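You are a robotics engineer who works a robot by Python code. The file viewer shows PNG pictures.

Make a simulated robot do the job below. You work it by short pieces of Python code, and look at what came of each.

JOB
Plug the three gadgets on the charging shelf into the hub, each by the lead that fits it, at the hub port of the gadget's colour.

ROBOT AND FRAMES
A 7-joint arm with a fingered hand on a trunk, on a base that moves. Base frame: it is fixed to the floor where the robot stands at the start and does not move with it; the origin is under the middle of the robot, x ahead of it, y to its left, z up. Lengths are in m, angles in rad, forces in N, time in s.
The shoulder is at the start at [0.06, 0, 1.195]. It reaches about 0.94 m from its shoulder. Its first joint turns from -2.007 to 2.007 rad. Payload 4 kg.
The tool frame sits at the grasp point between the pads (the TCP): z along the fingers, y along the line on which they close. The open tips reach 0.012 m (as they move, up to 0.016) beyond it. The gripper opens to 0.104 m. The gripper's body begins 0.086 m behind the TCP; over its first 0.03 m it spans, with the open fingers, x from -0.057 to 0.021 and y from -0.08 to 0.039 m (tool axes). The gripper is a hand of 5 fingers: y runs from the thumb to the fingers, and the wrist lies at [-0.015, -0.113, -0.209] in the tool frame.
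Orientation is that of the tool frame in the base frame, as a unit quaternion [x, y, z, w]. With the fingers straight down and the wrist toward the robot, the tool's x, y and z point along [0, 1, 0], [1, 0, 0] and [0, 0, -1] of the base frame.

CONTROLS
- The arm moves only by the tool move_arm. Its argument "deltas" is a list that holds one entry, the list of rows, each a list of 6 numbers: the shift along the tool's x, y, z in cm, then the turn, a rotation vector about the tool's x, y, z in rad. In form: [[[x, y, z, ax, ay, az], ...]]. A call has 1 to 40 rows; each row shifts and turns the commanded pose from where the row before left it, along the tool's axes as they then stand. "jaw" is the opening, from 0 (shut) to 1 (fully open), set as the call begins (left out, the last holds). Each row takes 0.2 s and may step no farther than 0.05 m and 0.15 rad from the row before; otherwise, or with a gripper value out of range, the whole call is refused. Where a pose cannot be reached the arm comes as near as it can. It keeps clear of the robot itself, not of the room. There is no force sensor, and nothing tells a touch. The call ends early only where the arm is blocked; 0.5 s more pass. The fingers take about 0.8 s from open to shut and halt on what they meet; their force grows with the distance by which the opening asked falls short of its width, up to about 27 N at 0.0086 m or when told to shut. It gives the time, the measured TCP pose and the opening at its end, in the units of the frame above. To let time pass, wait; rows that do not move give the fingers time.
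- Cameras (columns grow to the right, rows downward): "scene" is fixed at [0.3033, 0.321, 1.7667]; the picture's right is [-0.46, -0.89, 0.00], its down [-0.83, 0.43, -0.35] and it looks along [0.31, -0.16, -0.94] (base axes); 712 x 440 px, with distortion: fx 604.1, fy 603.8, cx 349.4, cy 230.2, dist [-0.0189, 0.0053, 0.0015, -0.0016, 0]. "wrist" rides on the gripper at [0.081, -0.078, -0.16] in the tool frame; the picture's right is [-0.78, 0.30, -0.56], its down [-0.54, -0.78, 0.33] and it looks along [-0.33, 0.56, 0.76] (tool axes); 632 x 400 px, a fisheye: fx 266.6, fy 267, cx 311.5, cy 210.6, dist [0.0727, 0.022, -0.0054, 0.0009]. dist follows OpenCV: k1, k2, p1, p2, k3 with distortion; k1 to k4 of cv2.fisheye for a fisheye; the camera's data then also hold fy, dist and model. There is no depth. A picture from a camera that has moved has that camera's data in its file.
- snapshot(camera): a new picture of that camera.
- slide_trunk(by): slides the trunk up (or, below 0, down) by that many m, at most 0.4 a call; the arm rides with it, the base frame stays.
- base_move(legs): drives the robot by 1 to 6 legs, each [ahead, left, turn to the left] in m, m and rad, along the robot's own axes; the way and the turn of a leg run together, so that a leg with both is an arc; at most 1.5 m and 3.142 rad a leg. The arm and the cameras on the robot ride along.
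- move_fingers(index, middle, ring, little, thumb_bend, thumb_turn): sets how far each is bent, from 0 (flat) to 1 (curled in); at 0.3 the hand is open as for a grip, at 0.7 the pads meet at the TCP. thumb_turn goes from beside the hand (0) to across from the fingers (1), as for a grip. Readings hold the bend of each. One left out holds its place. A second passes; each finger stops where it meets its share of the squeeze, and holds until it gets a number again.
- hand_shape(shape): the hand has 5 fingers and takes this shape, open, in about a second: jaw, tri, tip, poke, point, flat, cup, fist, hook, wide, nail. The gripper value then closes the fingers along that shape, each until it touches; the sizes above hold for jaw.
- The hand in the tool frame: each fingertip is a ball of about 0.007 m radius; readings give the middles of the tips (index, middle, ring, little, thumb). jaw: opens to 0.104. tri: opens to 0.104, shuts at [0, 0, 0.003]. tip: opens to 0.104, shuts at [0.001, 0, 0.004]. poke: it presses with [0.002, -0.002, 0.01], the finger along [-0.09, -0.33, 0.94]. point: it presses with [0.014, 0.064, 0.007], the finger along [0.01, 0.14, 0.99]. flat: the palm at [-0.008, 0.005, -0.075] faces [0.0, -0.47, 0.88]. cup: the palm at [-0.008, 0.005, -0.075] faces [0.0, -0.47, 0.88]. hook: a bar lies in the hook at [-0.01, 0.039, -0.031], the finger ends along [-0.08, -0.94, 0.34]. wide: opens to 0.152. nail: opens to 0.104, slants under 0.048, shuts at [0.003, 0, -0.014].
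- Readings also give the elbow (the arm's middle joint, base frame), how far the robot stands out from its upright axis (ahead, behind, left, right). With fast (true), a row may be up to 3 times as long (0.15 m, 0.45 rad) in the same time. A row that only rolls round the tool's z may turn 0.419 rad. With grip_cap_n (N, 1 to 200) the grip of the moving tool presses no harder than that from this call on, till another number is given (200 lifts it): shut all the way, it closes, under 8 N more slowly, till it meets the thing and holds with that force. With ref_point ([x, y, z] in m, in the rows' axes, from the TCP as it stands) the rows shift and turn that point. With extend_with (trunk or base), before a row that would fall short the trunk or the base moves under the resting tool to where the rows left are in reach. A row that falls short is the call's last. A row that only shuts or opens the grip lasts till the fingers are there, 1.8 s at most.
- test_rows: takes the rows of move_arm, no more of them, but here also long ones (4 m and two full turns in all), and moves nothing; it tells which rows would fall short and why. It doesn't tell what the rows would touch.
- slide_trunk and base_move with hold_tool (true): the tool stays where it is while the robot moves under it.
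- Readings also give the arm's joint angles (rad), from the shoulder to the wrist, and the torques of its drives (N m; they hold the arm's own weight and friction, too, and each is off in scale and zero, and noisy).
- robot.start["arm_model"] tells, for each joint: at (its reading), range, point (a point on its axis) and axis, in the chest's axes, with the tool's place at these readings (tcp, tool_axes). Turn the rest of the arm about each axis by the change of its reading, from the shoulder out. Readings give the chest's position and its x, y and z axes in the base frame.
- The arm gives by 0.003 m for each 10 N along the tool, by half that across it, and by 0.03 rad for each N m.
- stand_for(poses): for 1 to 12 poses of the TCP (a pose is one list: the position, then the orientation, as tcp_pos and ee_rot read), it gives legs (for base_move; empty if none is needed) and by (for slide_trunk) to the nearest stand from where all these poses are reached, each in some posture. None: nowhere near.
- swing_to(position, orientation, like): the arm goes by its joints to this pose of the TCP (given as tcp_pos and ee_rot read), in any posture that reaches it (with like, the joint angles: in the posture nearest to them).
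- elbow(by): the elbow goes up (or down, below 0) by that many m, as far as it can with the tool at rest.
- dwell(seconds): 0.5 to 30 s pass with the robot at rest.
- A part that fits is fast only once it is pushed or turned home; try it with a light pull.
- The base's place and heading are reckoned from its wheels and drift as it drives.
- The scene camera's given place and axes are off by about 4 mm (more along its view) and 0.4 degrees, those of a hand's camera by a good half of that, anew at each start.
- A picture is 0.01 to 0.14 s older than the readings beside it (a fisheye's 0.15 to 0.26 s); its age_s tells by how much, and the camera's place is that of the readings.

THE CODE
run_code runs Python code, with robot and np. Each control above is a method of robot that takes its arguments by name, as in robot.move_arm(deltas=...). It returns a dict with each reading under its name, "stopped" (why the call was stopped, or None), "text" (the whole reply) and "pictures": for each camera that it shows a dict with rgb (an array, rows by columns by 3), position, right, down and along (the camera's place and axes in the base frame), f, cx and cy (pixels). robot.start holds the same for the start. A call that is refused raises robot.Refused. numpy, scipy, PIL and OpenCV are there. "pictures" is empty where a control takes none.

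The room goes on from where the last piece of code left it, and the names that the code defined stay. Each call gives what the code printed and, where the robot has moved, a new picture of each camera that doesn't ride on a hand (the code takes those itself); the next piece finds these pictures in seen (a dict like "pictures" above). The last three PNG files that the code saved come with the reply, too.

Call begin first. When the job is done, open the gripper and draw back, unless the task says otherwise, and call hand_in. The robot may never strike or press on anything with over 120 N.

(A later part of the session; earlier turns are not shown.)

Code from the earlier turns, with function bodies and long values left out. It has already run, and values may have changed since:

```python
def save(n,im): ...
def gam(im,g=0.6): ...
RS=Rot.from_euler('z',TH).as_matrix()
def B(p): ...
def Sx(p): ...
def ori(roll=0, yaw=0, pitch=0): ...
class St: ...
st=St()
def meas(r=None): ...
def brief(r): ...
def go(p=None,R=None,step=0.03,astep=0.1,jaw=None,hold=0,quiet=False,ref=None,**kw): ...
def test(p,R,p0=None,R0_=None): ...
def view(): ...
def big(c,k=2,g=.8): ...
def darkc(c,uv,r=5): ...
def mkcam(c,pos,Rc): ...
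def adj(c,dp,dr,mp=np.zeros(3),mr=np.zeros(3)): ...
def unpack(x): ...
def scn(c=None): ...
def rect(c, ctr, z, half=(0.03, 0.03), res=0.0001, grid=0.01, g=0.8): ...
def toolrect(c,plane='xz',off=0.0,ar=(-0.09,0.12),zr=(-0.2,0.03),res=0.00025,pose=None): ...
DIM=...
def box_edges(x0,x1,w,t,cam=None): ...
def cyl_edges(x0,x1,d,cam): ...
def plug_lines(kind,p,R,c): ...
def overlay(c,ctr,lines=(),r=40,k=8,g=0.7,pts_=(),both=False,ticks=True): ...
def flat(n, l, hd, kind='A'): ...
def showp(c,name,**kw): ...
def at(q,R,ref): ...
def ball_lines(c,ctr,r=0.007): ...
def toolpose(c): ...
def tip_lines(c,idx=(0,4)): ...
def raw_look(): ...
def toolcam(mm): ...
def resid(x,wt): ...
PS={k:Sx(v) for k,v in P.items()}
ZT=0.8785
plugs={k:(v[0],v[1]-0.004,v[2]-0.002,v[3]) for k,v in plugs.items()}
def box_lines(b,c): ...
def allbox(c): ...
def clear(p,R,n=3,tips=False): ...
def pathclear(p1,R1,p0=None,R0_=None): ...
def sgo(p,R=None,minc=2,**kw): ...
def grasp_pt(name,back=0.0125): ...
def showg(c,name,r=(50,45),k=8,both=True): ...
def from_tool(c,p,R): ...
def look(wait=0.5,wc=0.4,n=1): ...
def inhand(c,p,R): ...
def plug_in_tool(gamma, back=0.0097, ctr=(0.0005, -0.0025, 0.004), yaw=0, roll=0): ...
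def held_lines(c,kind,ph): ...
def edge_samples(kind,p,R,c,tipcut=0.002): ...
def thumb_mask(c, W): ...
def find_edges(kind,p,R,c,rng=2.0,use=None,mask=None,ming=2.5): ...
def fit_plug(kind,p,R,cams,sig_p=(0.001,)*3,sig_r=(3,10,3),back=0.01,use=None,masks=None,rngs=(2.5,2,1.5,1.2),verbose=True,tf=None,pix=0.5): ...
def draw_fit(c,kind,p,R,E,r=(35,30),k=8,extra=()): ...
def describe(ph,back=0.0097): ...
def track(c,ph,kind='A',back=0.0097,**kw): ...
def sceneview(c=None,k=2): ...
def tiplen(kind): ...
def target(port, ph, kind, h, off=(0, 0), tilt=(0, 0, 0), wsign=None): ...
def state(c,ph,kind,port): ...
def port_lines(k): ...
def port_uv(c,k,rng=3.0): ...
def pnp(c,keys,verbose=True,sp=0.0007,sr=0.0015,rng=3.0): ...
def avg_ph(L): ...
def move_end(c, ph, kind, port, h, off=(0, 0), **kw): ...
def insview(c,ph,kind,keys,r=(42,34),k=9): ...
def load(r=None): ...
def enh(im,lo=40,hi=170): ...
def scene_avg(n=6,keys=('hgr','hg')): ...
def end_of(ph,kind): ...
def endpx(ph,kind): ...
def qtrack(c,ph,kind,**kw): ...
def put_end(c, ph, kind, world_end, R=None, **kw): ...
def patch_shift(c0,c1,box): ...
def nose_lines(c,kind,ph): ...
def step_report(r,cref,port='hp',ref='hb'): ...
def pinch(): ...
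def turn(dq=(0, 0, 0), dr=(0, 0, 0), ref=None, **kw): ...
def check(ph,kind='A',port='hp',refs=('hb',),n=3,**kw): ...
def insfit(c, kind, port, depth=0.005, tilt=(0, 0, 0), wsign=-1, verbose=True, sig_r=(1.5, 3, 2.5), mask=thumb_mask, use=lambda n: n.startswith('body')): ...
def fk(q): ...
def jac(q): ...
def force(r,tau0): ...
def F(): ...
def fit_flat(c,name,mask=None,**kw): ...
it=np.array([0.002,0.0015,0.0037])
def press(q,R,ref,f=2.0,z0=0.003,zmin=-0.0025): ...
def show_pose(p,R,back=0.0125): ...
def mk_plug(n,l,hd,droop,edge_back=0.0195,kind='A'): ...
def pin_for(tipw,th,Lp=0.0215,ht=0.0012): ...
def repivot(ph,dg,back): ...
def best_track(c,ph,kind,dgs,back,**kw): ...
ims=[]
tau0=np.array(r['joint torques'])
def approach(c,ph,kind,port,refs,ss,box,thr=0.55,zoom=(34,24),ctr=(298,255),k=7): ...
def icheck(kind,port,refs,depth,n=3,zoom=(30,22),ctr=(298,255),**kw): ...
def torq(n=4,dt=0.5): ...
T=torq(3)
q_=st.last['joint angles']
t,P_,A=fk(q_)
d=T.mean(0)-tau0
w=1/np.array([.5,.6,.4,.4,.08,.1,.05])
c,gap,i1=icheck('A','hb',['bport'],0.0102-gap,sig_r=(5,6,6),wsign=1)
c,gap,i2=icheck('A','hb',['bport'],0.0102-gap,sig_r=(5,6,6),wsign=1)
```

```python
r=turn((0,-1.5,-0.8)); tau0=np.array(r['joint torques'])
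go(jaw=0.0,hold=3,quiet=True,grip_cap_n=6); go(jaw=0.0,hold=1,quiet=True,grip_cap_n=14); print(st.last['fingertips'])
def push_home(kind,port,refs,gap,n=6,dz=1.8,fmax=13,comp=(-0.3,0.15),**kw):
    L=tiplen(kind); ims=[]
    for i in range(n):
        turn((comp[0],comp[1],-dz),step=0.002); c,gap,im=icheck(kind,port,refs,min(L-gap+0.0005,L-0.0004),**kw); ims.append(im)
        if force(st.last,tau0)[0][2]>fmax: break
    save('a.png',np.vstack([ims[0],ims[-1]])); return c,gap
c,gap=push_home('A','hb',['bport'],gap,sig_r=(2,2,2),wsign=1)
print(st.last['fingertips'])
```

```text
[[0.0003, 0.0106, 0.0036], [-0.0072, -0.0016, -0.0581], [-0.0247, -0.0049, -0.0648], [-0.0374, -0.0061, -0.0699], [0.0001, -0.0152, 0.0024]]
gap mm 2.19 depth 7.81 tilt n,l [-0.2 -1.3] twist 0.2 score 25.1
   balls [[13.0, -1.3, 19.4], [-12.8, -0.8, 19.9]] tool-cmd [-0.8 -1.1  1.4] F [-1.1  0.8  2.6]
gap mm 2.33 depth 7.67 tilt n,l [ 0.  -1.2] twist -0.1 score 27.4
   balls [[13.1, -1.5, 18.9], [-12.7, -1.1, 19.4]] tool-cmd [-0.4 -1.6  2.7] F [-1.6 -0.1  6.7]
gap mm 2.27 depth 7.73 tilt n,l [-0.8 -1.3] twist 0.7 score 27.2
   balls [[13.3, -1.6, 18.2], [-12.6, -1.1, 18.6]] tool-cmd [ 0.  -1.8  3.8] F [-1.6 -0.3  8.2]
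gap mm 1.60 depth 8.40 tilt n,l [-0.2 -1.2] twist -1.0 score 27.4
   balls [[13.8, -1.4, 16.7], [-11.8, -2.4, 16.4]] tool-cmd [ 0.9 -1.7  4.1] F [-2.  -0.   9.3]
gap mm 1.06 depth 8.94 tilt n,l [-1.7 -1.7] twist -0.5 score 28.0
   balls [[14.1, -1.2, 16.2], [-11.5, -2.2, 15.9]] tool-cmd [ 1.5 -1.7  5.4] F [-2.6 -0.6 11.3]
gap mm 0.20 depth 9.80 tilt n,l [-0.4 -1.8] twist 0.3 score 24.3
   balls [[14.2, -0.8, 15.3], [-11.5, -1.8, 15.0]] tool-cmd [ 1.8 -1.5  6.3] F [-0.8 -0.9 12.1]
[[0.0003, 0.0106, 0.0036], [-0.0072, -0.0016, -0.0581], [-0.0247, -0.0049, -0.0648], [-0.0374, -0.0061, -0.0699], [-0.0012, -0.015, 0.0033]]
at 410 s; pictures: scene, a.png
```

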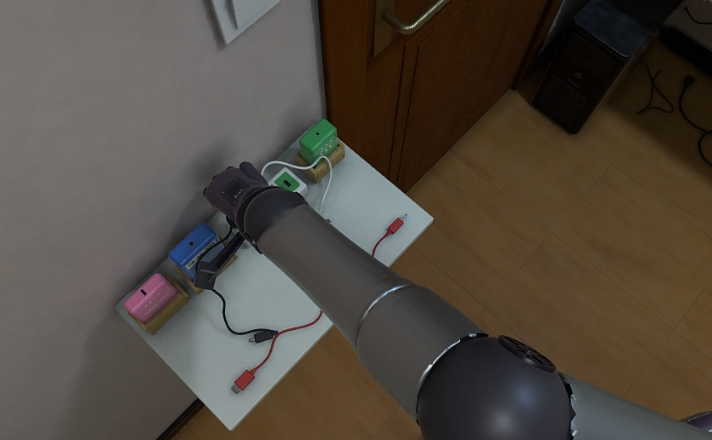

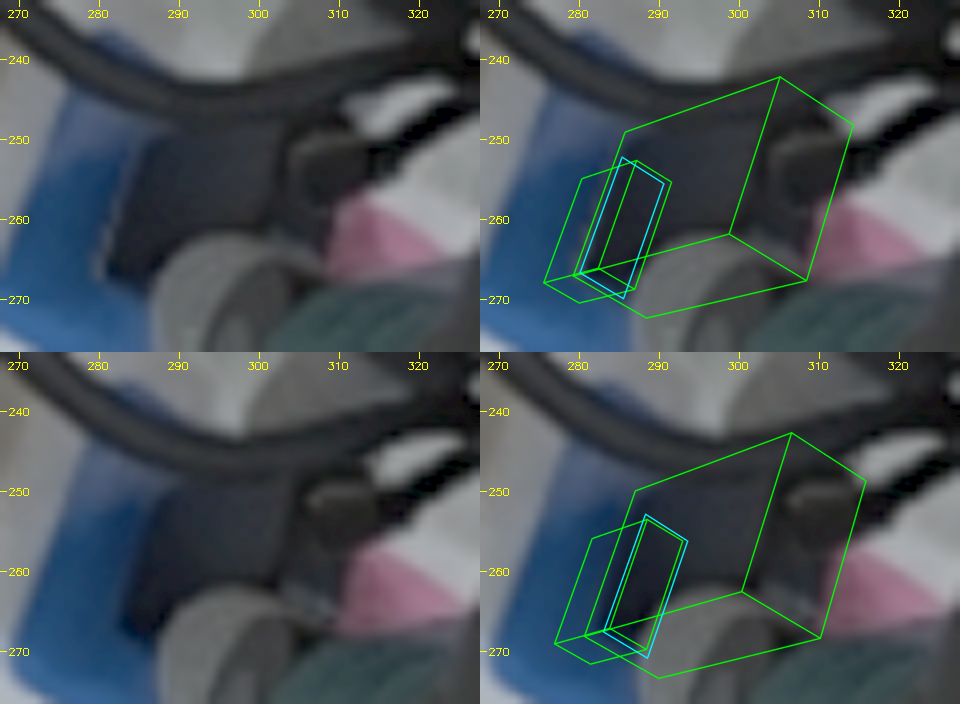

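```python
c,gap=push_home('A','hb',['bport'],gap,n=3,dz=1.3,fmax=16,sig_r=(2,2,2),wsign=1)
turn((2.8,-1.3,9.5),step=0.003); c,gap,i1=icheck('A','hb',['bport'],0.0096,sig_r=(2,2,2),wsign=1)
go(jaw=0.3,hold=2,quiet=True); c,gap,i2=icheck('A','hb',['bport'],0.0096,sig_r=(2,2,2),wsign=1)
save('a.png',i2)
go(Sx(st.p)+[-0.002,-0.004,0.045],step=0.008,quiet=True)
go(Sx(st.p)+[-0.01,-0.005,0.07],step=0.015,quiet=True)
sgo([0.60,0.10,1.12],ori(),step=0.02)
c=look(); save('b.png',big(c,1.6))
```

```text
gap mm -0.19 depth 10.19 tilt n,l [ 0.1 -2.1] twist 0.7 score 24.7
   balls [[14.0, 1.9, 14.8], [-11.6, -0.5, 15.6]] tool-cmd [ 1.  -2.5  7.7] F [-3.3 -2.6 14.8]
gap mm -2.60 depth 12.60 tilt n,l [-0.4 -1.4] twist 0.9 score 20.7
   balls [[14.8, 1.9, 12.1], [-11.1, -0.4, 14.2]] tool-cmd [ 1.8 -2.6  7.6] F [-2.3 -2.7 16.4]
gap mm 0.56 depth 9.44 tilt n,l [-0.2 -1.4] twist 0.6 score 21.3
   balls [[12.4, 0.2, 16.1], [-13.1, 0.1, 17.1]] tool-cmd [-1.9 -0.4  0.7] F [-0.6  0.8  1.6]
gap mm 0.83 depth 9.17 tilt n,l [-0.7 -1.7] twist -0.8 score 40.2
   balls [[24.9, -2.2, 15.7], [-20.2, -1.3, 14.9]] tool-cmd [-1.7 -1.3 -0.4] F [ 0.1 -0.3  0.3]
tcp [0.5991 0.099  1.1205] err mm [-0.9 -1.   0.5] rot err [ 0.16 -0.03 -0.24] open 0.0314 q [-1.066, 0.49, -0.648, 1.709, 0.374, 0.408, -0.054]
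at 419 s; pictures: scene, a.png, b.png
```

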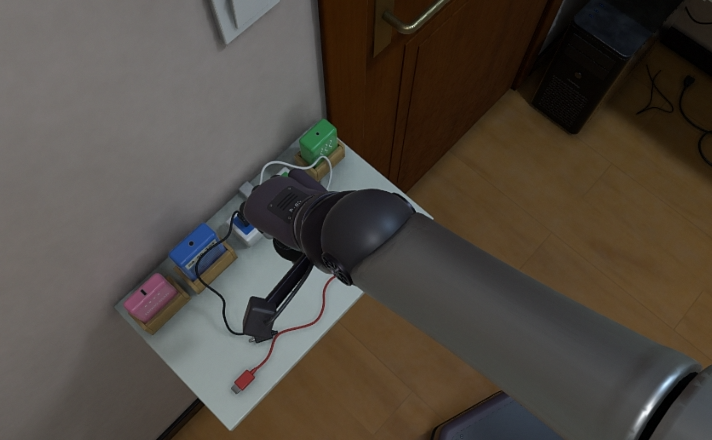

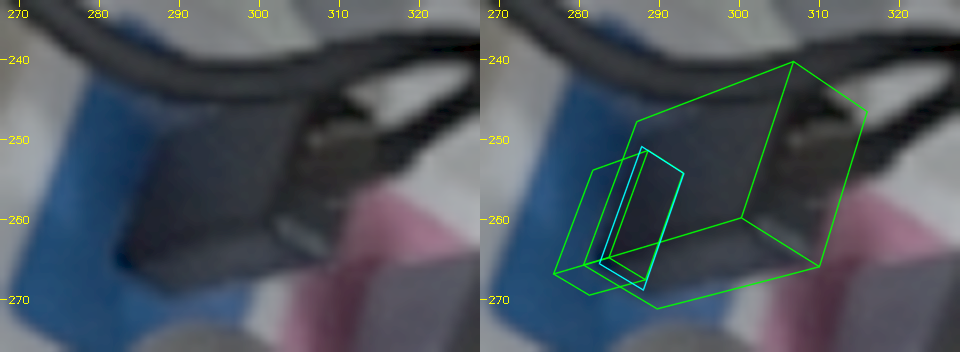

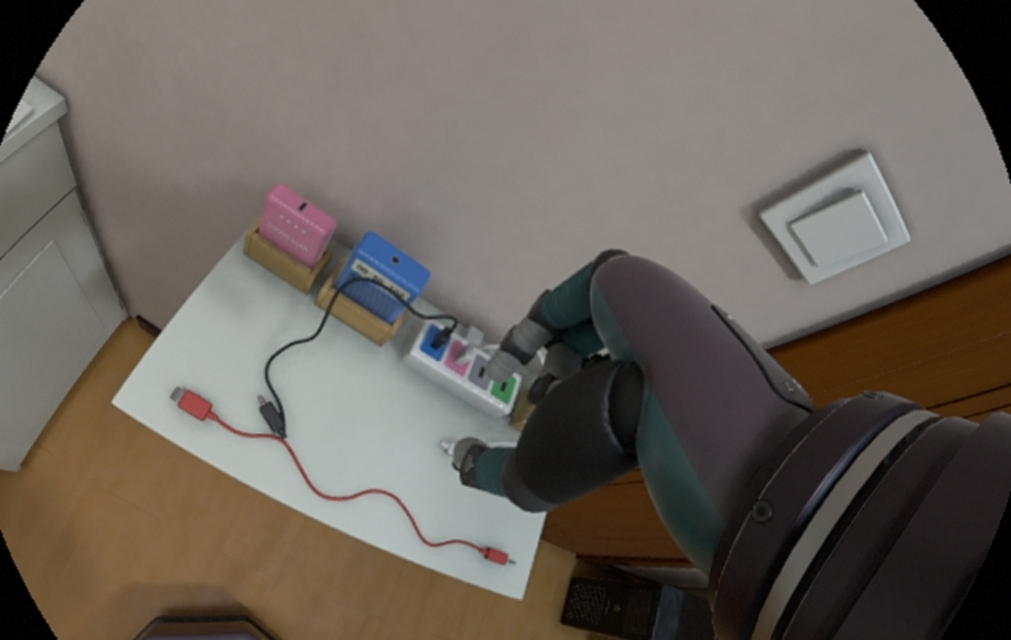

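```python
sgo([0.58,-0.04,1.03],ori(roll=-30),step=0.03,quiet=True)
sgo([0.60,-0.04,0.945],ori(roll=-52),step=0.02)
c=look(n=5); c=pnp(c,['hgr','hg'],rng=3)
ls=[]
for k_ in ('hb','hp'):
    pp,RR,g_=insfit(c,'A',k_,0.0095,sig_r=(1,1,1),mask=None); ls+=plug_lines('A',B(PS[k_]),RS@np.stack([[0,0,-1.],[-1.,0,0],np.cross([0,0,-1.],[-1.,0,0])],1),c)
save('a.png',overlay(c,B(PS['hb']+[0,-0.015,0.01]),ls,r=(34,30),k=10,g=0.6,both=True))
```

```text
tcp [ 0.5982 -0.0421  0.9453] err mm [-1.8 -2.1  0.3] rot err [-0.14  0.02 -0.09] open 0.0314 q [-1.414, 1.447, -1.133, 1.709, 0.29, 0.208, 0.182] 
pnp shift mm [-0.43 -0.7  -0.06] rot [-0.01  0.01 -0.02] res {'hgr': [-0.1, 0.1], 'hg': [0.1, 0.0]}
gap mm 0.55 depth 9.45 tilt n,l [ 0.2 -0.4] twist -2.6 score 62.5
gap mm 0.05 depth 9.95 tilt n,l [0.4 0.2] twist -0.0 score 66.6
at 423 s; pictures: scene, a.png
```

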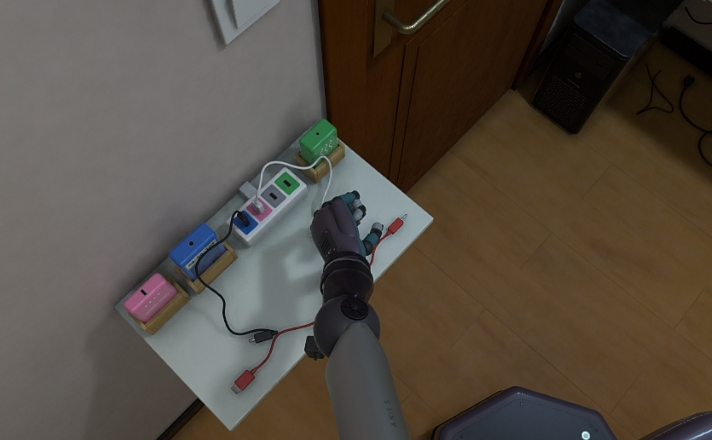

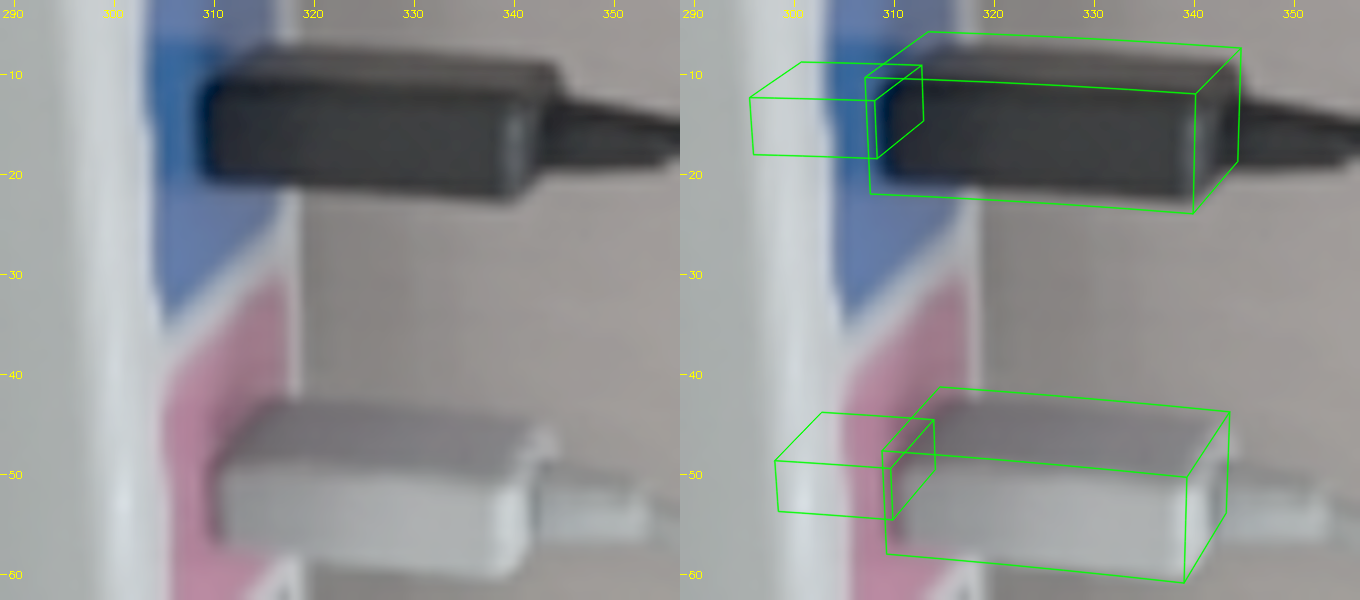

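```python
for k_ in DIM: DIM[k_]['T']=0.0085
sgo([0.58,-0.04,1.03],ori(roll=-30),step=0.03,quiet=True)
sgo([0.58,0.12,1.05],ori(roll=0),step=0.03,quiet=True)
c=look(n=2); c=pnp(c,['pport','bport'],rng=2.5)
save('a.png',rect(c,(0.60,0.205),ZT+0.0085,(0.07,0.075),0.00018))
```

```text
pnp shift mm [-0.18 -0.35 -0.21] rot [ 0.03  0.01 -0.05] res {'pport': [0.2, -0.2], 'bport': [-0.2, 0.3]}
at 426 s; pictures: scene, a.png
```

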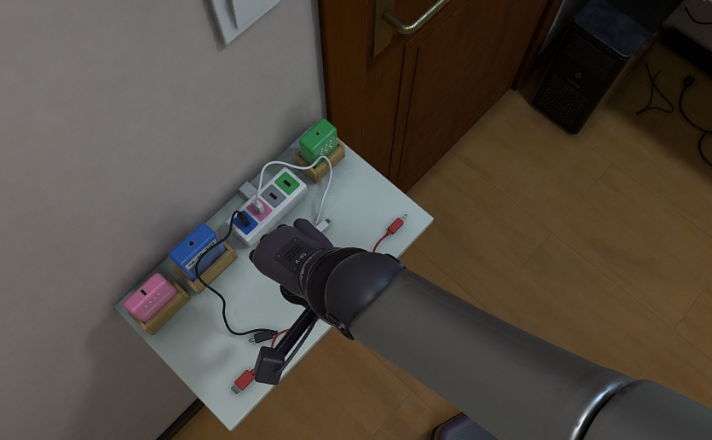

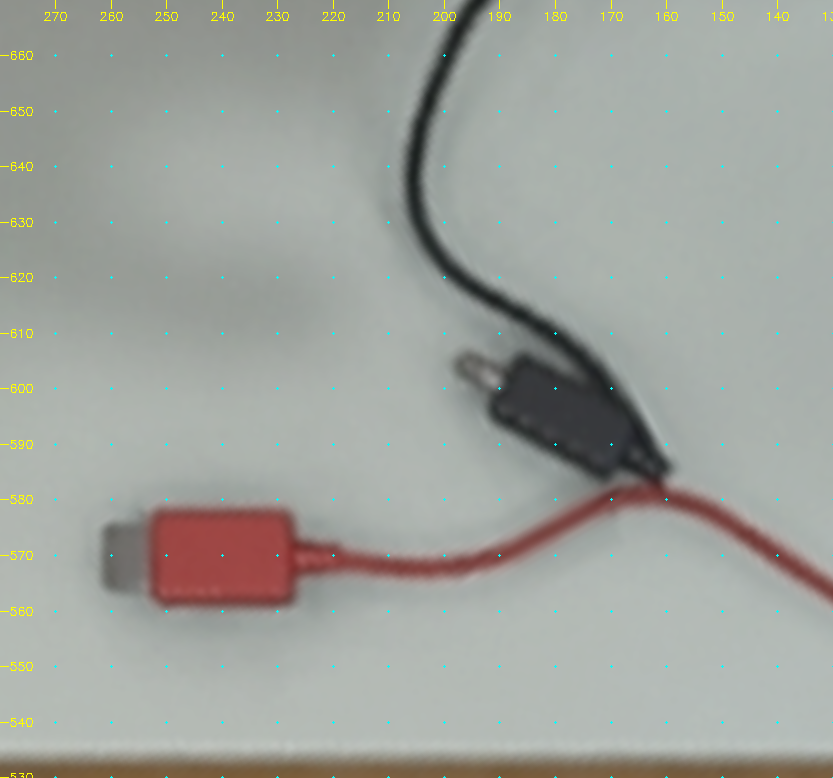

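```python
plugs['kB']=('B',0.5995,0.189,60); i1=fit_flat(c,'kB',verbose=False)
st.last=robot.hand_shape(shape='poke'); ZP=ZT+0.0085+0.007
R1=ori(pitch=35,yaw=-15); R2=ori(pitch=35,yaw=15)
q=grasp_pt('kB',0.010); q[2]=ZP; q+=[0.0008,0.0005,0]
sgo(at(q+[-0.03,0,0.06],R1,it),R1,quiet=True)
go(at(q+[-0.005,0,0.012],R1,it),R1,step=0.015,quiet=True)
z=press(q,R1,it,f=1.8,zmin=-0.002)
c1=look(wait=0)
go(at([0.602,0.205,ZP+z],R1,it),R1,step=0.005,quiet=True)
go(at([0.612,0.27,ZP+z],R2,it),R2,step=0.005,ref=it,quiet=True)
c2=look(wait=0)
save('a.png',np.hstack([overlay(cc,(290,250),r=(50,40),k=6,g=0.6) for cc in (c1,c2)]))
```

```text
kB [ 0.6021  0.1894 61.2021]
2.0 [ 1.6  0.4 -0.9]; 1.0 [ 0.2  0.4 -0.3]; 0.0 [ 1.1  0.4 -0.8]; -1.0 [ 2.2  0.2 -0.2]; -2.0 [1.8 0.1 1.6];
at 440 s; pictures: scene, a.png
```

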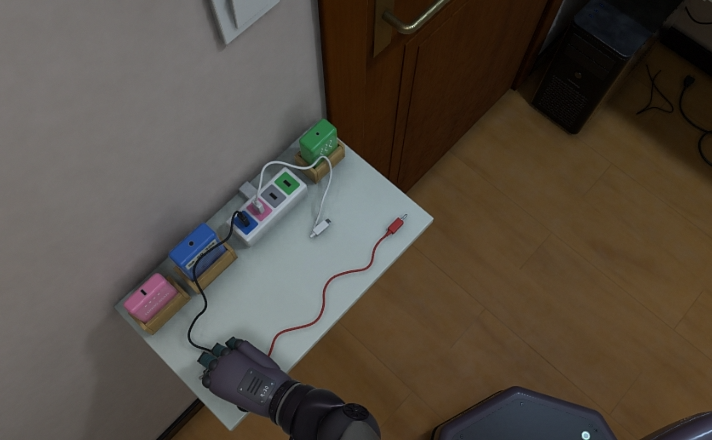

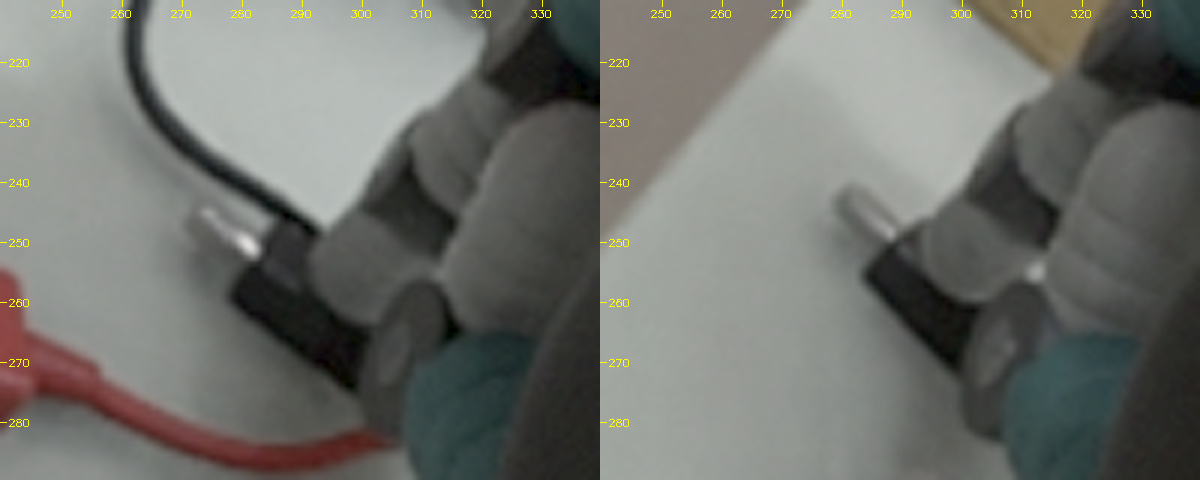

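```python
r=go(Sx(st.p)+[0,0,0.012],step=0.004)
c=look(n=2)
print(Sx(st.p+st.R@it))
plugs['kB']=('B',0.612,0.275,80)
save('a.png',showp(c,'kB',r=(60,50),k=5,both=True))
save('b.png',enh(c['rgb']) if False else gam(c['rgb'],0.7))
save('c.png',sceneview(k=3))
```

```text
tcp [0.6077 0.2649 0.9069] err mm [-1.6 -2.3  0.7] rot err [-0.3  -0.01 -0.16] open 0.0 q [-1.475, 1.323, -0.716, 1.756, 0.38, -0.777, 0.614] 
[0.612 0.27  0.904]
at 442 s; pictures: scene, a.png, b.png, c.png
```

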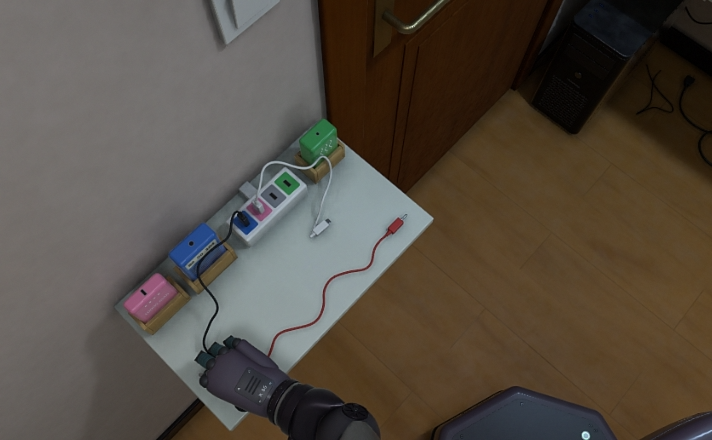

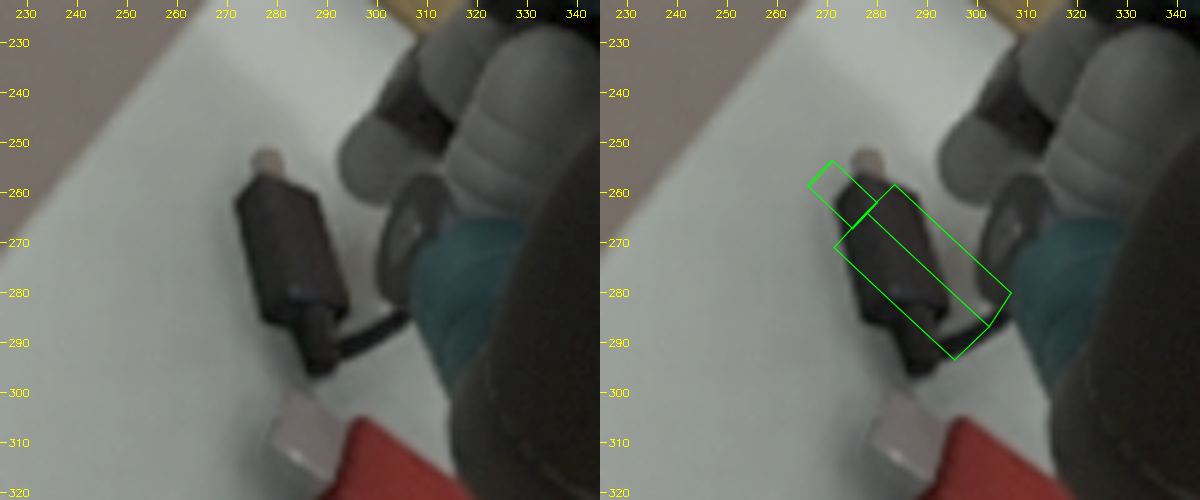

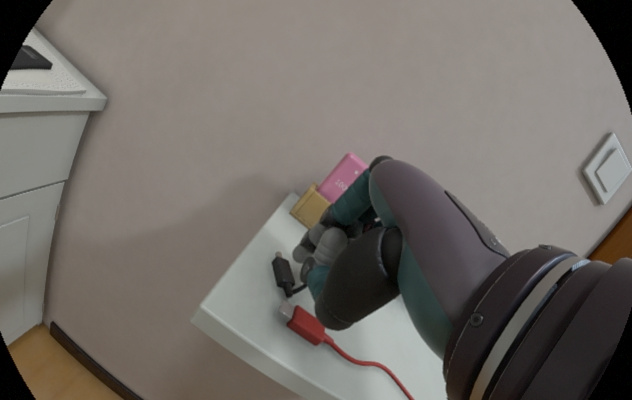

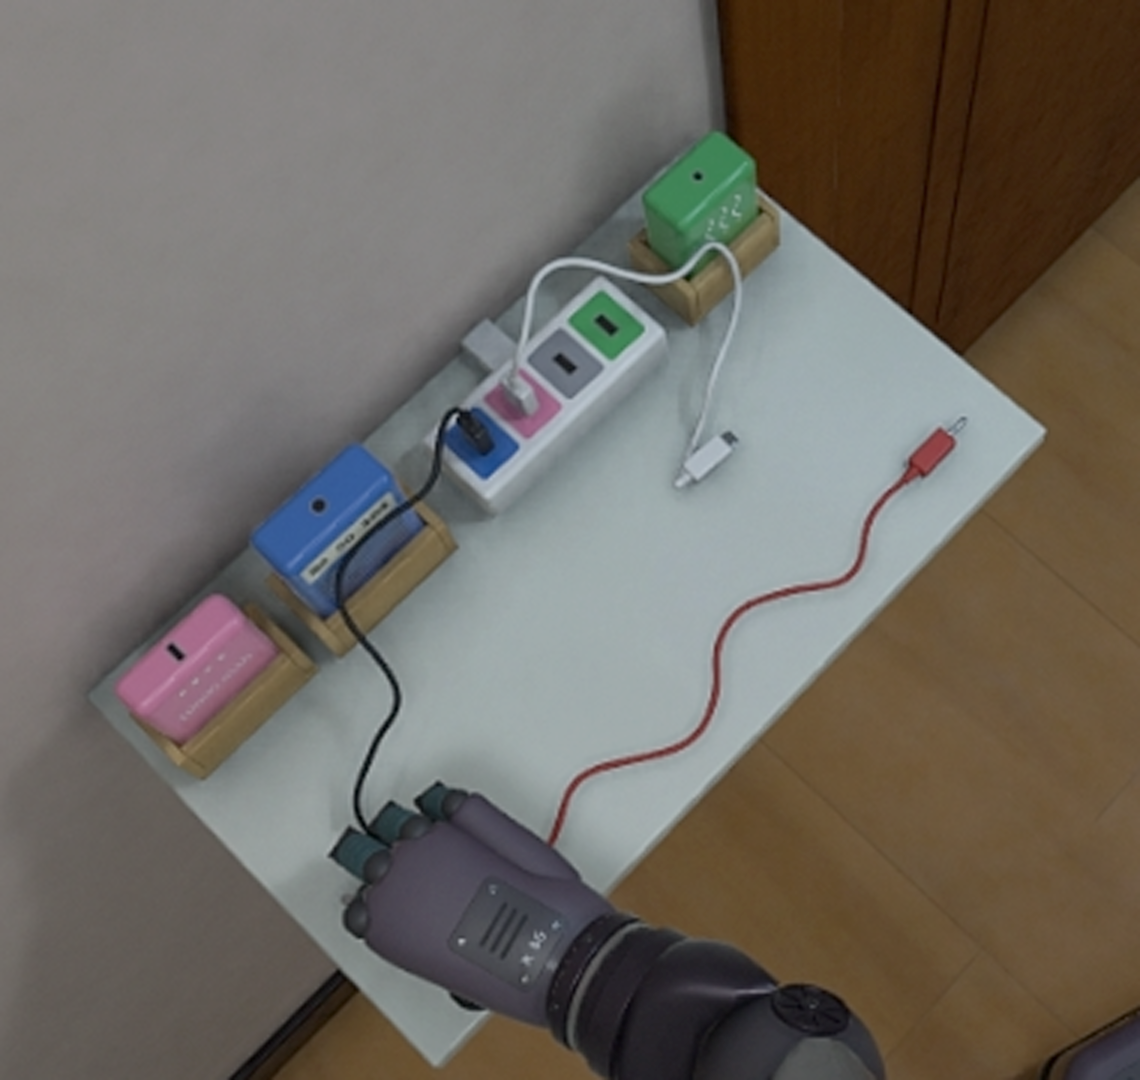

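```python
plugs['kB']=('B',0.616,0.274,55)
im=fit_flat(c,'kB'); im=fit_flat(c,'kB')
save('a.png',im)
save('b.png',rect(c,(0.60,0.265),ZT+0.008,(0.05,0.05),0.00015))
```

```text
fit shift mm [-1.63  1.12  0.  ] rot deg [-0.   0.   1.3] sd [0.22 0.36 0.1  0.3  0.3  1.52] n [54] cost 14.1
kB [ 0.614   0.2734 56.2615]
fit shift mm [-0.04  0.19  0.  ] rot deg [-0.   0.   0.1] sd [0.22 0.37 0.1  0.3  0.3  1.57] n [55] cost 13.8
kB [ 0.6138  0.2735 56.3876]
at 442 s; pictures: a.png, b.png
```

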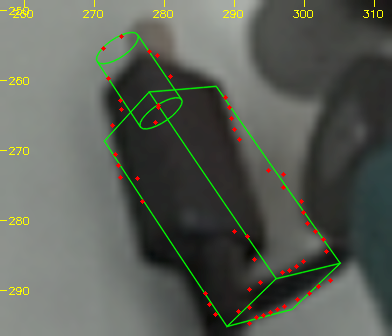

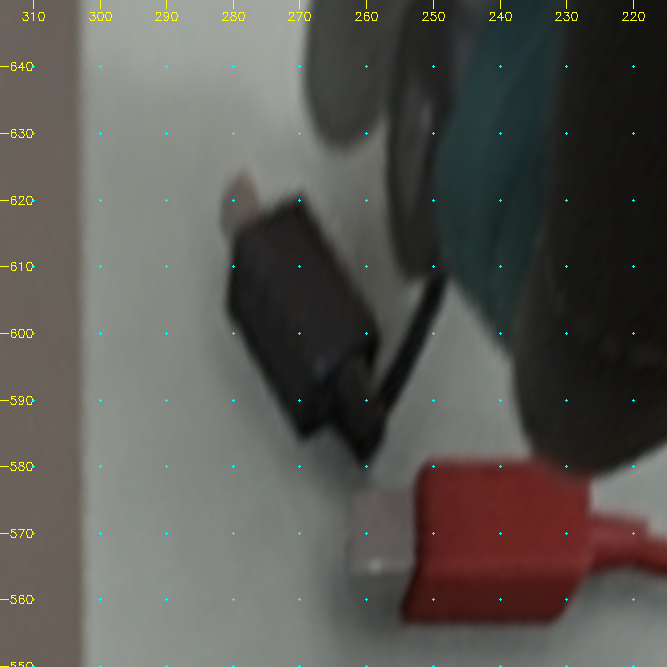

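```python
plugs['kB']=('B',0.618,0.275,29)
im=fit_flat(c,'kB'); im=fit_flat(c,'kB')
save('a.png',im)
s=scene_avg(4)
save('b.png',rect(s,(0.665,0.18),ZT+0.004,(0.14,0.15),0.0004))
```

```text
fit shift mm [ 0.31 -0.45  0.  ] rot deg [-0.   0.   0.9] sd [0.25 0.16 0.1  0.3  0.29 0.83] n [82] cost 5.4
kB [ 0.6184  0.2749 29.9041]
fit shift mm [-0.01  0.01  0.  ] rot deg [-0.   0.   0.1] sd [0.25 0.16 0.1  0.3  0.29 0.83] n [82] cost 5.2
kB [ 0.6184  0.2749 29.9804]
scene offset px [0.05 0.05]
at 442 s; pictures: a.png, b.png
```

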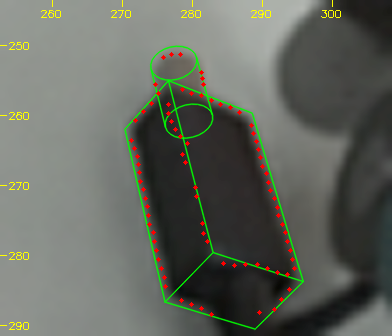

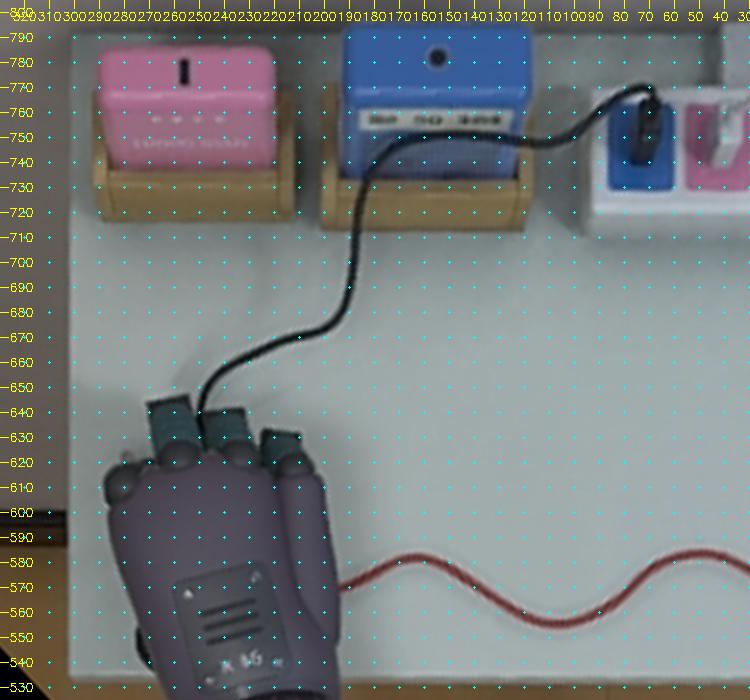

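```python
q=grasp_pt('kB',0.008); q[2]=ZP; print(q)
R2=st.R
go(at(q+[0,0,0.008],R2,it),R2,step=0.004,quiet=True)
c0=look(n=1,wait=0.2)
z=press(q,R2,it,f=2.0)
ims=[]
for (n_,l_) in [(0.604,0.277),(0.597,0.2825),(0.592,0.289)]:
    r=go(at([n_,l_,ZP+z],R2,it),R2,step=0.002,quiet=True)
    c=look(n=1,wait=0.2); ims.append(rect(c,(0.595,0.275),ZT+0.008,(0.04,0.04),0.0002))
save('a.png',np.hstack(ims))
```

```text
[0.6115 0.2709 0.894 ]
Traceback (most recent call last):
  File "code97", line 4, in <module>
    c0=look(n=1,wait=0.2)
  File "code25", line 8, in look
    if wait: robot.dwell(seconds=wait)
             ~~~~~~~~~~~^^^^^^^^^^^^^^
Refused: 0.2 is not a number from 0.5 to 30
at 443 s; pictures: scene
```

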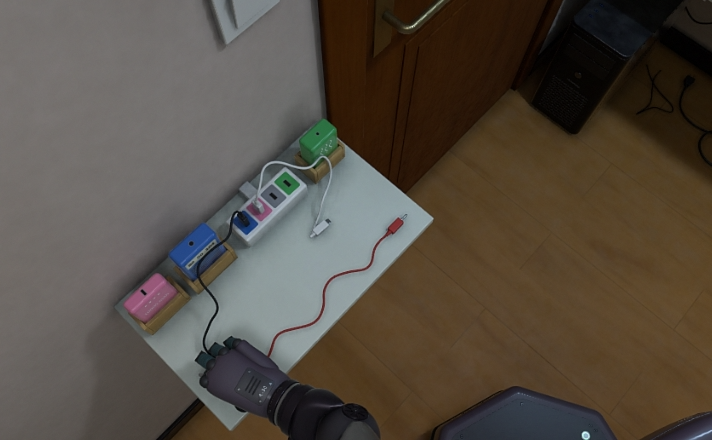

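```python
z=press(q,R2,it,f=2.0)
c=look(n=1,wait=0); ims=[overlay(c,(290,262),tip_lines(c),r=(34,38),k=5)]
for (n_,l_) in [(0.604,0.277),(0.597,0.2825),(0.592,0.289)]:
    r=go(at([n_,l_,ZP+z],R2,it),R2,step=0.002,quiet=True)
    c=look(n=1,wait=0); ims.append(overlay(c,(290,262),tip_lines(c),r=(34,38),k=5))
save('a.png',np.hstack(ims)); save('b.png',rect(c,(0.595,0.275),ZT+0.008,(0.04,0.04),0.00015))
```

```text
2.0 [-1.3 -0.2  0.7]; 1.0 [-1.6 -0.5  1.1]; 0.0 [-1.2 -0.6  1.5]; -1.0 [-1.8 -0.3  3.6];
at 450 s; pictures: scene, a.png, b.png
```

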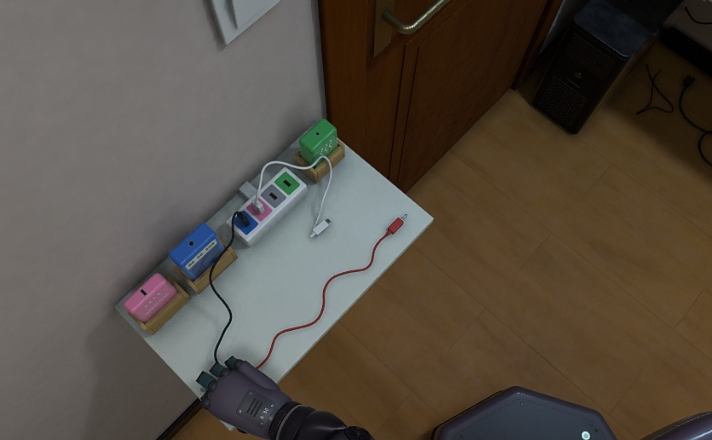

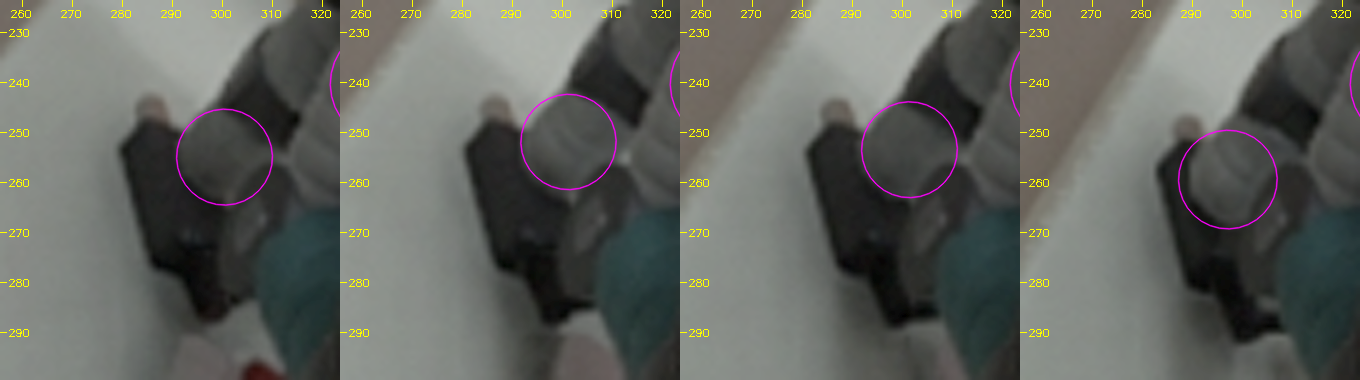

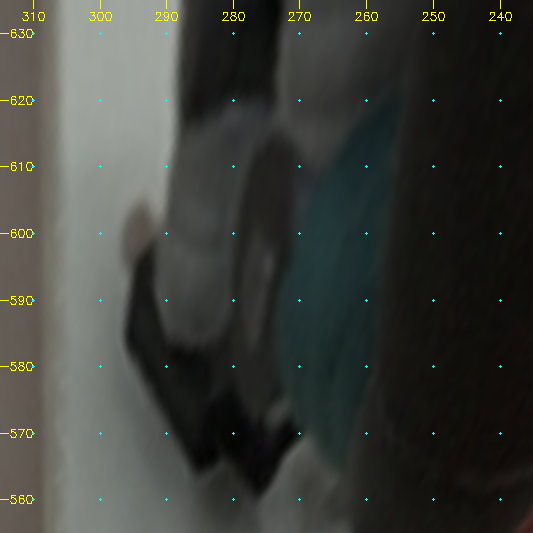

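```python
qn=np.array([0.592,0.288,ZP+z])
for yw in (35,50,65):
    R_=ori(pitch=35,yaw=yw); print(yw,clear(at(qn,R_,it),R_)); 
R_=ori(pitch=35,yaw=65); print(test(at(qn,R_,it),R_))
print(st.last['fingertips'])
```

```text
35 [(1.0, 'tip_', 'shelf'), (16.8, 'tmcp', 'shelf'), (30.5, 'idip', 'shelf')]
50 [(1.0, 'tip_', 'shelf'), (16.8, 'tmcp', 'shelf'), (30.5, 'idip', 'shelf')]
65 [(1.0, 'tip_', 'shelf'), (16.8, 'tmcp', 'shelf'), (30.5, 'idip', 'shelf')]
every row is in reach
fingertips at the last pose, as now bent (base frame): [[0.461, 0.456, 0.893], [0.471, 0.43, 0.933], [0.486, 0.421, 0.939], [0.498, 0.414, 0.942], [0.457, 0.436, 0.928]]
[[0.0045, -0.0069, 0.0001], [-0.0095, -0.0039, -0.0475], [-0.025, -0.007, -0.056], [-0.0372, -0.0091, -0.0627], [0.0055, -0.003, -0.0408]]
at 450 s; pictures: scene
```

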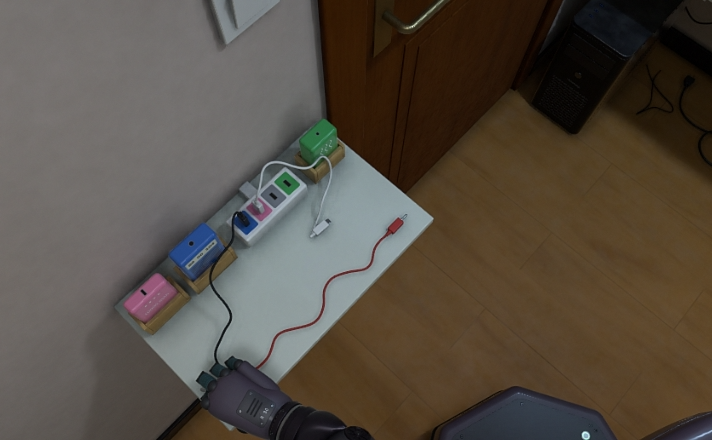

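```python
r=robot.dwell(seconds=0.5); st.last=r; print(r['text'])
c=look(n=2,wait=0)
plugs['kB']=('B',0.598,0.291,30)
tp,tR=toolpose(c); print(Sx(tp+tR@c['tips'][0]))
save('a.png',overlay(c,(290,262),tip_lines(c),r=(50,45),k=6,both=True))
save('b.png',fit_flat(c,'kB'))
```

```text
clock: 450.9
tcp_pos: [0.4619, 0.4627, 0.8978]
ee_rot: [0.447, 0.842, 0.265, 0.143]
opening: 0.0
shape: poke
bend: [0.74, 0.93, 0.95, 0.96, 1.0, 1.0]
fingertips: [[0.0048, -0.0084, -0.0009], [-0.0095, -0.0039, -0.0475], [-0.025, -0.007, -0.056], [-0.0372, -0.0091, -0.0627], [0.0057, -0.004, -0.0413]]
joint angles: [-1.541, 1.344, -0.705, 1.761, 0.471, -0.768, 0.583]
joint torques: [0.1, -15.09, -3.9, -0.19, -0.03, 0.04, -0.16]
elbow: [0.0688, 0.3401, 1.2748]
trunk travel left (down, up): [-0.775, 0.215]
robot x, y, heading: [-0.0005, -0.0001, -0.002]
stands out: [0.492, 0.276, 0.475, 0.276]
chest position: [0.0003, 0.0022, 1.1967]
chest axes: [[1.0, 0.0001, -0.0003], [-0.0001, 1.0, -0.0022], [0.0003, 0.0022, 1.0]]
[0.5803 0.2881 0.8932]
fit shift mm [ 0.18 -3.01  0.  ] rot deg [ 0.   0.  -1.6] sd [0.33 0.2  0.1  0.3  0.29 1.1 ] n [68] cost 11.4
kB [ 0.5998  0.2882 28.4205]
at 451 s; pictures: scene, a.png, b.png
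```

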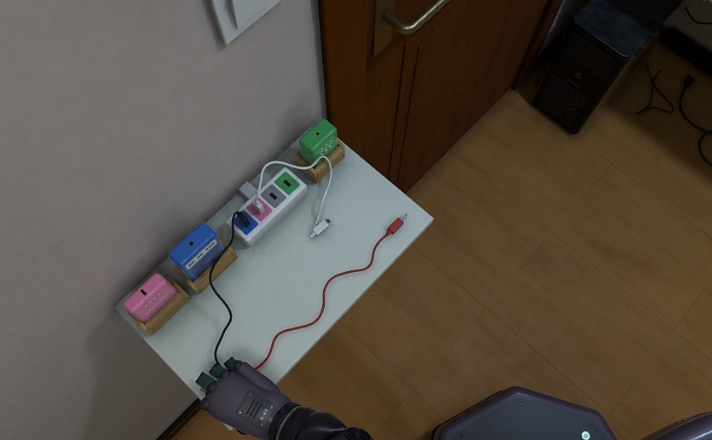

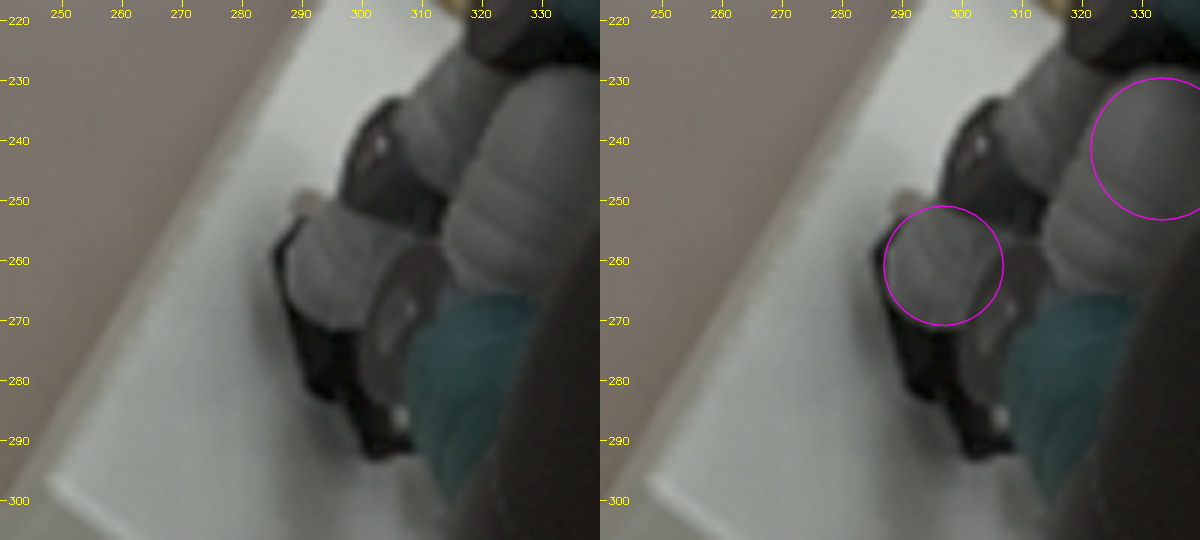

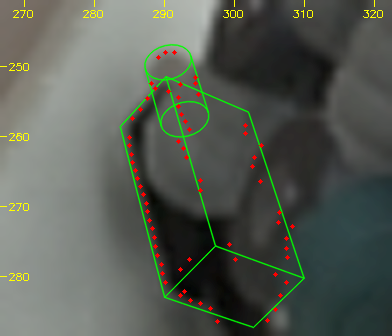

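```python
r=go(Sx(st.p)+[0,0,0.012],step=0.004)
print(r['fingertips'],r['bend'])
st.last=robot.hand_shape(shape='poke'); print(st.last['fingertips'],st.last['bend'],st.last['opening'])
R3=ori(pitch=35,yaw=-15)
go(at([0.595,0.27,ZP+0.016],R3,it),R3,ref=it)
print(st.last['fingertips'],st.last['bend'],st.last['opening'])
c=look(n=2)
save('a.png',fit_flat(c,'kB')); save('b.png',rect(c,(0.585,0.27),ZT+0.008,(0.05,0.05),0.00015))
```

```text
tcp [0.5884 0.2839 0.909 ] err mm [-0.9 -2.3  1.8] rot err [-0.32  0.07 -0.33] open 0.0 q [-1.541, 1.314, -0.71, 1.778, 0.452, -0.759, 0.581] 
[[0.0021, -0.0003, 0.0034], [-0.0095, -0.0039, -0.0475], [-0.025, -0.007, -0.056], [-0.0372, -0.0091, -0.0627], [0.0057, -0.003, -0.0404]] [0.71, 0.93, 0.95, 0.96, 1.0, 1.0]
[[0.0021, -0.0003, 0.0034], [-0.0095, -0.0039, -0.0475], [-0.025, -0.007, -0.056], [-0.0372, -0.0091, -0.0627], [0.0057, -0.003, -0.0404]] [0.71, 0.93, 0.95, 0.96, 1.0, 1.0] 0.0
tcp [0.5893 0.2675 0.914 ] err mm [-1.9 -1.5  1.8] rot err [ 0.05 -0.17  0.08] open 0.0 q [-1.682, 1.36, -0.764, 1.592, 1.737, -0.511, -0.321] 
[[0.0021, -0.0003, 0.0034], [-0.0095, -0.0039, -0.0475], [-0.025, -0.007, -0.056], [-0.0372, -0.0091, -0.0627], [0.0057, -0.003, -0.0404]] [0.71, 0.93, 0.95, 0.96, 1.0, 1.0] 0.0
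fit shift mm [ 1.49 -3.72  0.01] rot deg [-0.  -0.   0.2] sd [0.18 0.19 0.1  0.3  0.29 0.91] n [90] cost 8.4
kB [ 0.6029  0.2857 28.5781]
at 456 s; pictures: scene, a.png, b.png
```

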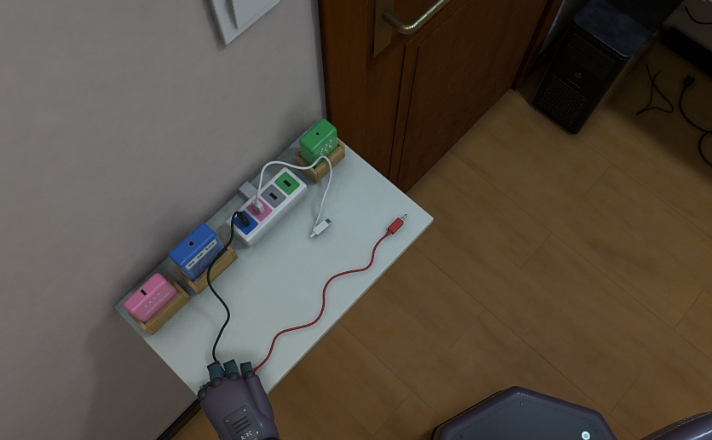

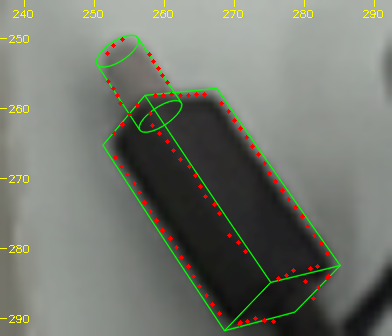

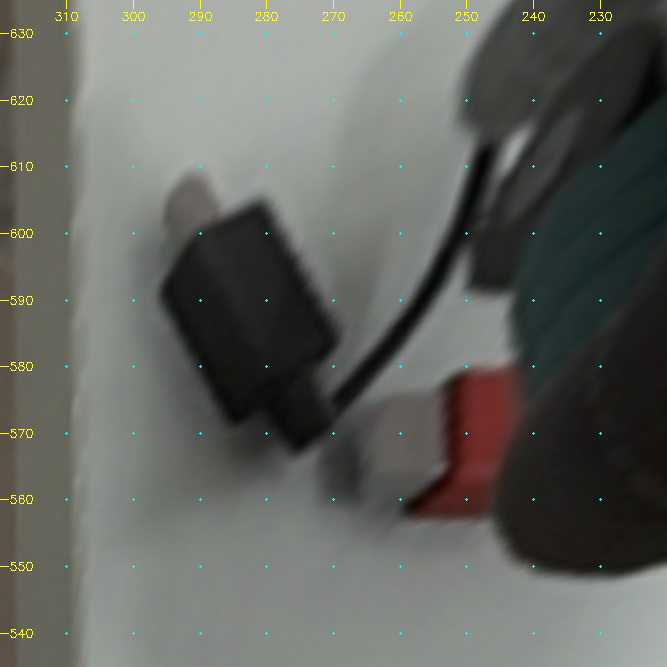

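```python
st.last=robot.move_fingers(index=0.70); print(st.last['fingertips'],st.last['bend'])
it2=np.array(st.last['fingertips'][0])
q=grasp_pt('kB',0.0125); q[2]=ZP; print(q)
go(at(q+[0,0,0.008],R3,it2),R3,step=0.004,quiet=True)
z=press(q,R3,it2,f=2.0)
c=look(n=1,wait=0); ims=[overlay(c,(290,262),tip_lines(c),r=(34,38),k=5)]; print(st.last['fingertips'][0])
for i,yw in enumerate((5,25,45)):
    R_=ori(pitch=35,yaw=yw)
    r=go(at(q+[0.002*(i+1),0.001*(i+1),z],R_,it2),R_,ref=it2,step=0.002,astep=0.05,quiet=True); print(r['fingertips'][0])
    c=look(n=1,wait=0); ims.append(overlay(c,(290,262),tip_lines(c),r=(34,38),k=5))
save('a.png',np.hstack(ims)); save('b.png',rect(c,(0.595,0.275),ZT+0.008,(0.04,0.04),0.00015))
```

```text
[[0.0054, -0.0003, 0.0034], [-0.0095, -0.0039, -0.0475], [-0.025, -0.007, -0.056], [-0.0372, -0.0091, -0.0627], [0.0057, -0.003, -0.0404]] [0.71, 0.93, 0.95, 0.96, 1.0, 1.0]
[0.5919 0.2797 0.894 ]
2.0 [-0.3 -0.2 -0.1]; 1.0 [-1.3 -0.7  0.7]; 0.0 [-0.8 -0.3  0.2]; -1.0 [ 0.3 -0.1 -0.1]; -2.0 [-0.5 -0.4  1.6]; -3.0 [ 0.1 -0.6  2.6]; 
[0.005, 0.0007, 0.0025]
[0.0064, 0.0004, 0.0031]
[0.0042, -0.0002, 0.0026]
[0.0061, 0.0002, 0.0026]
at 468 s; pictures: scene, a.png, b.png
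```

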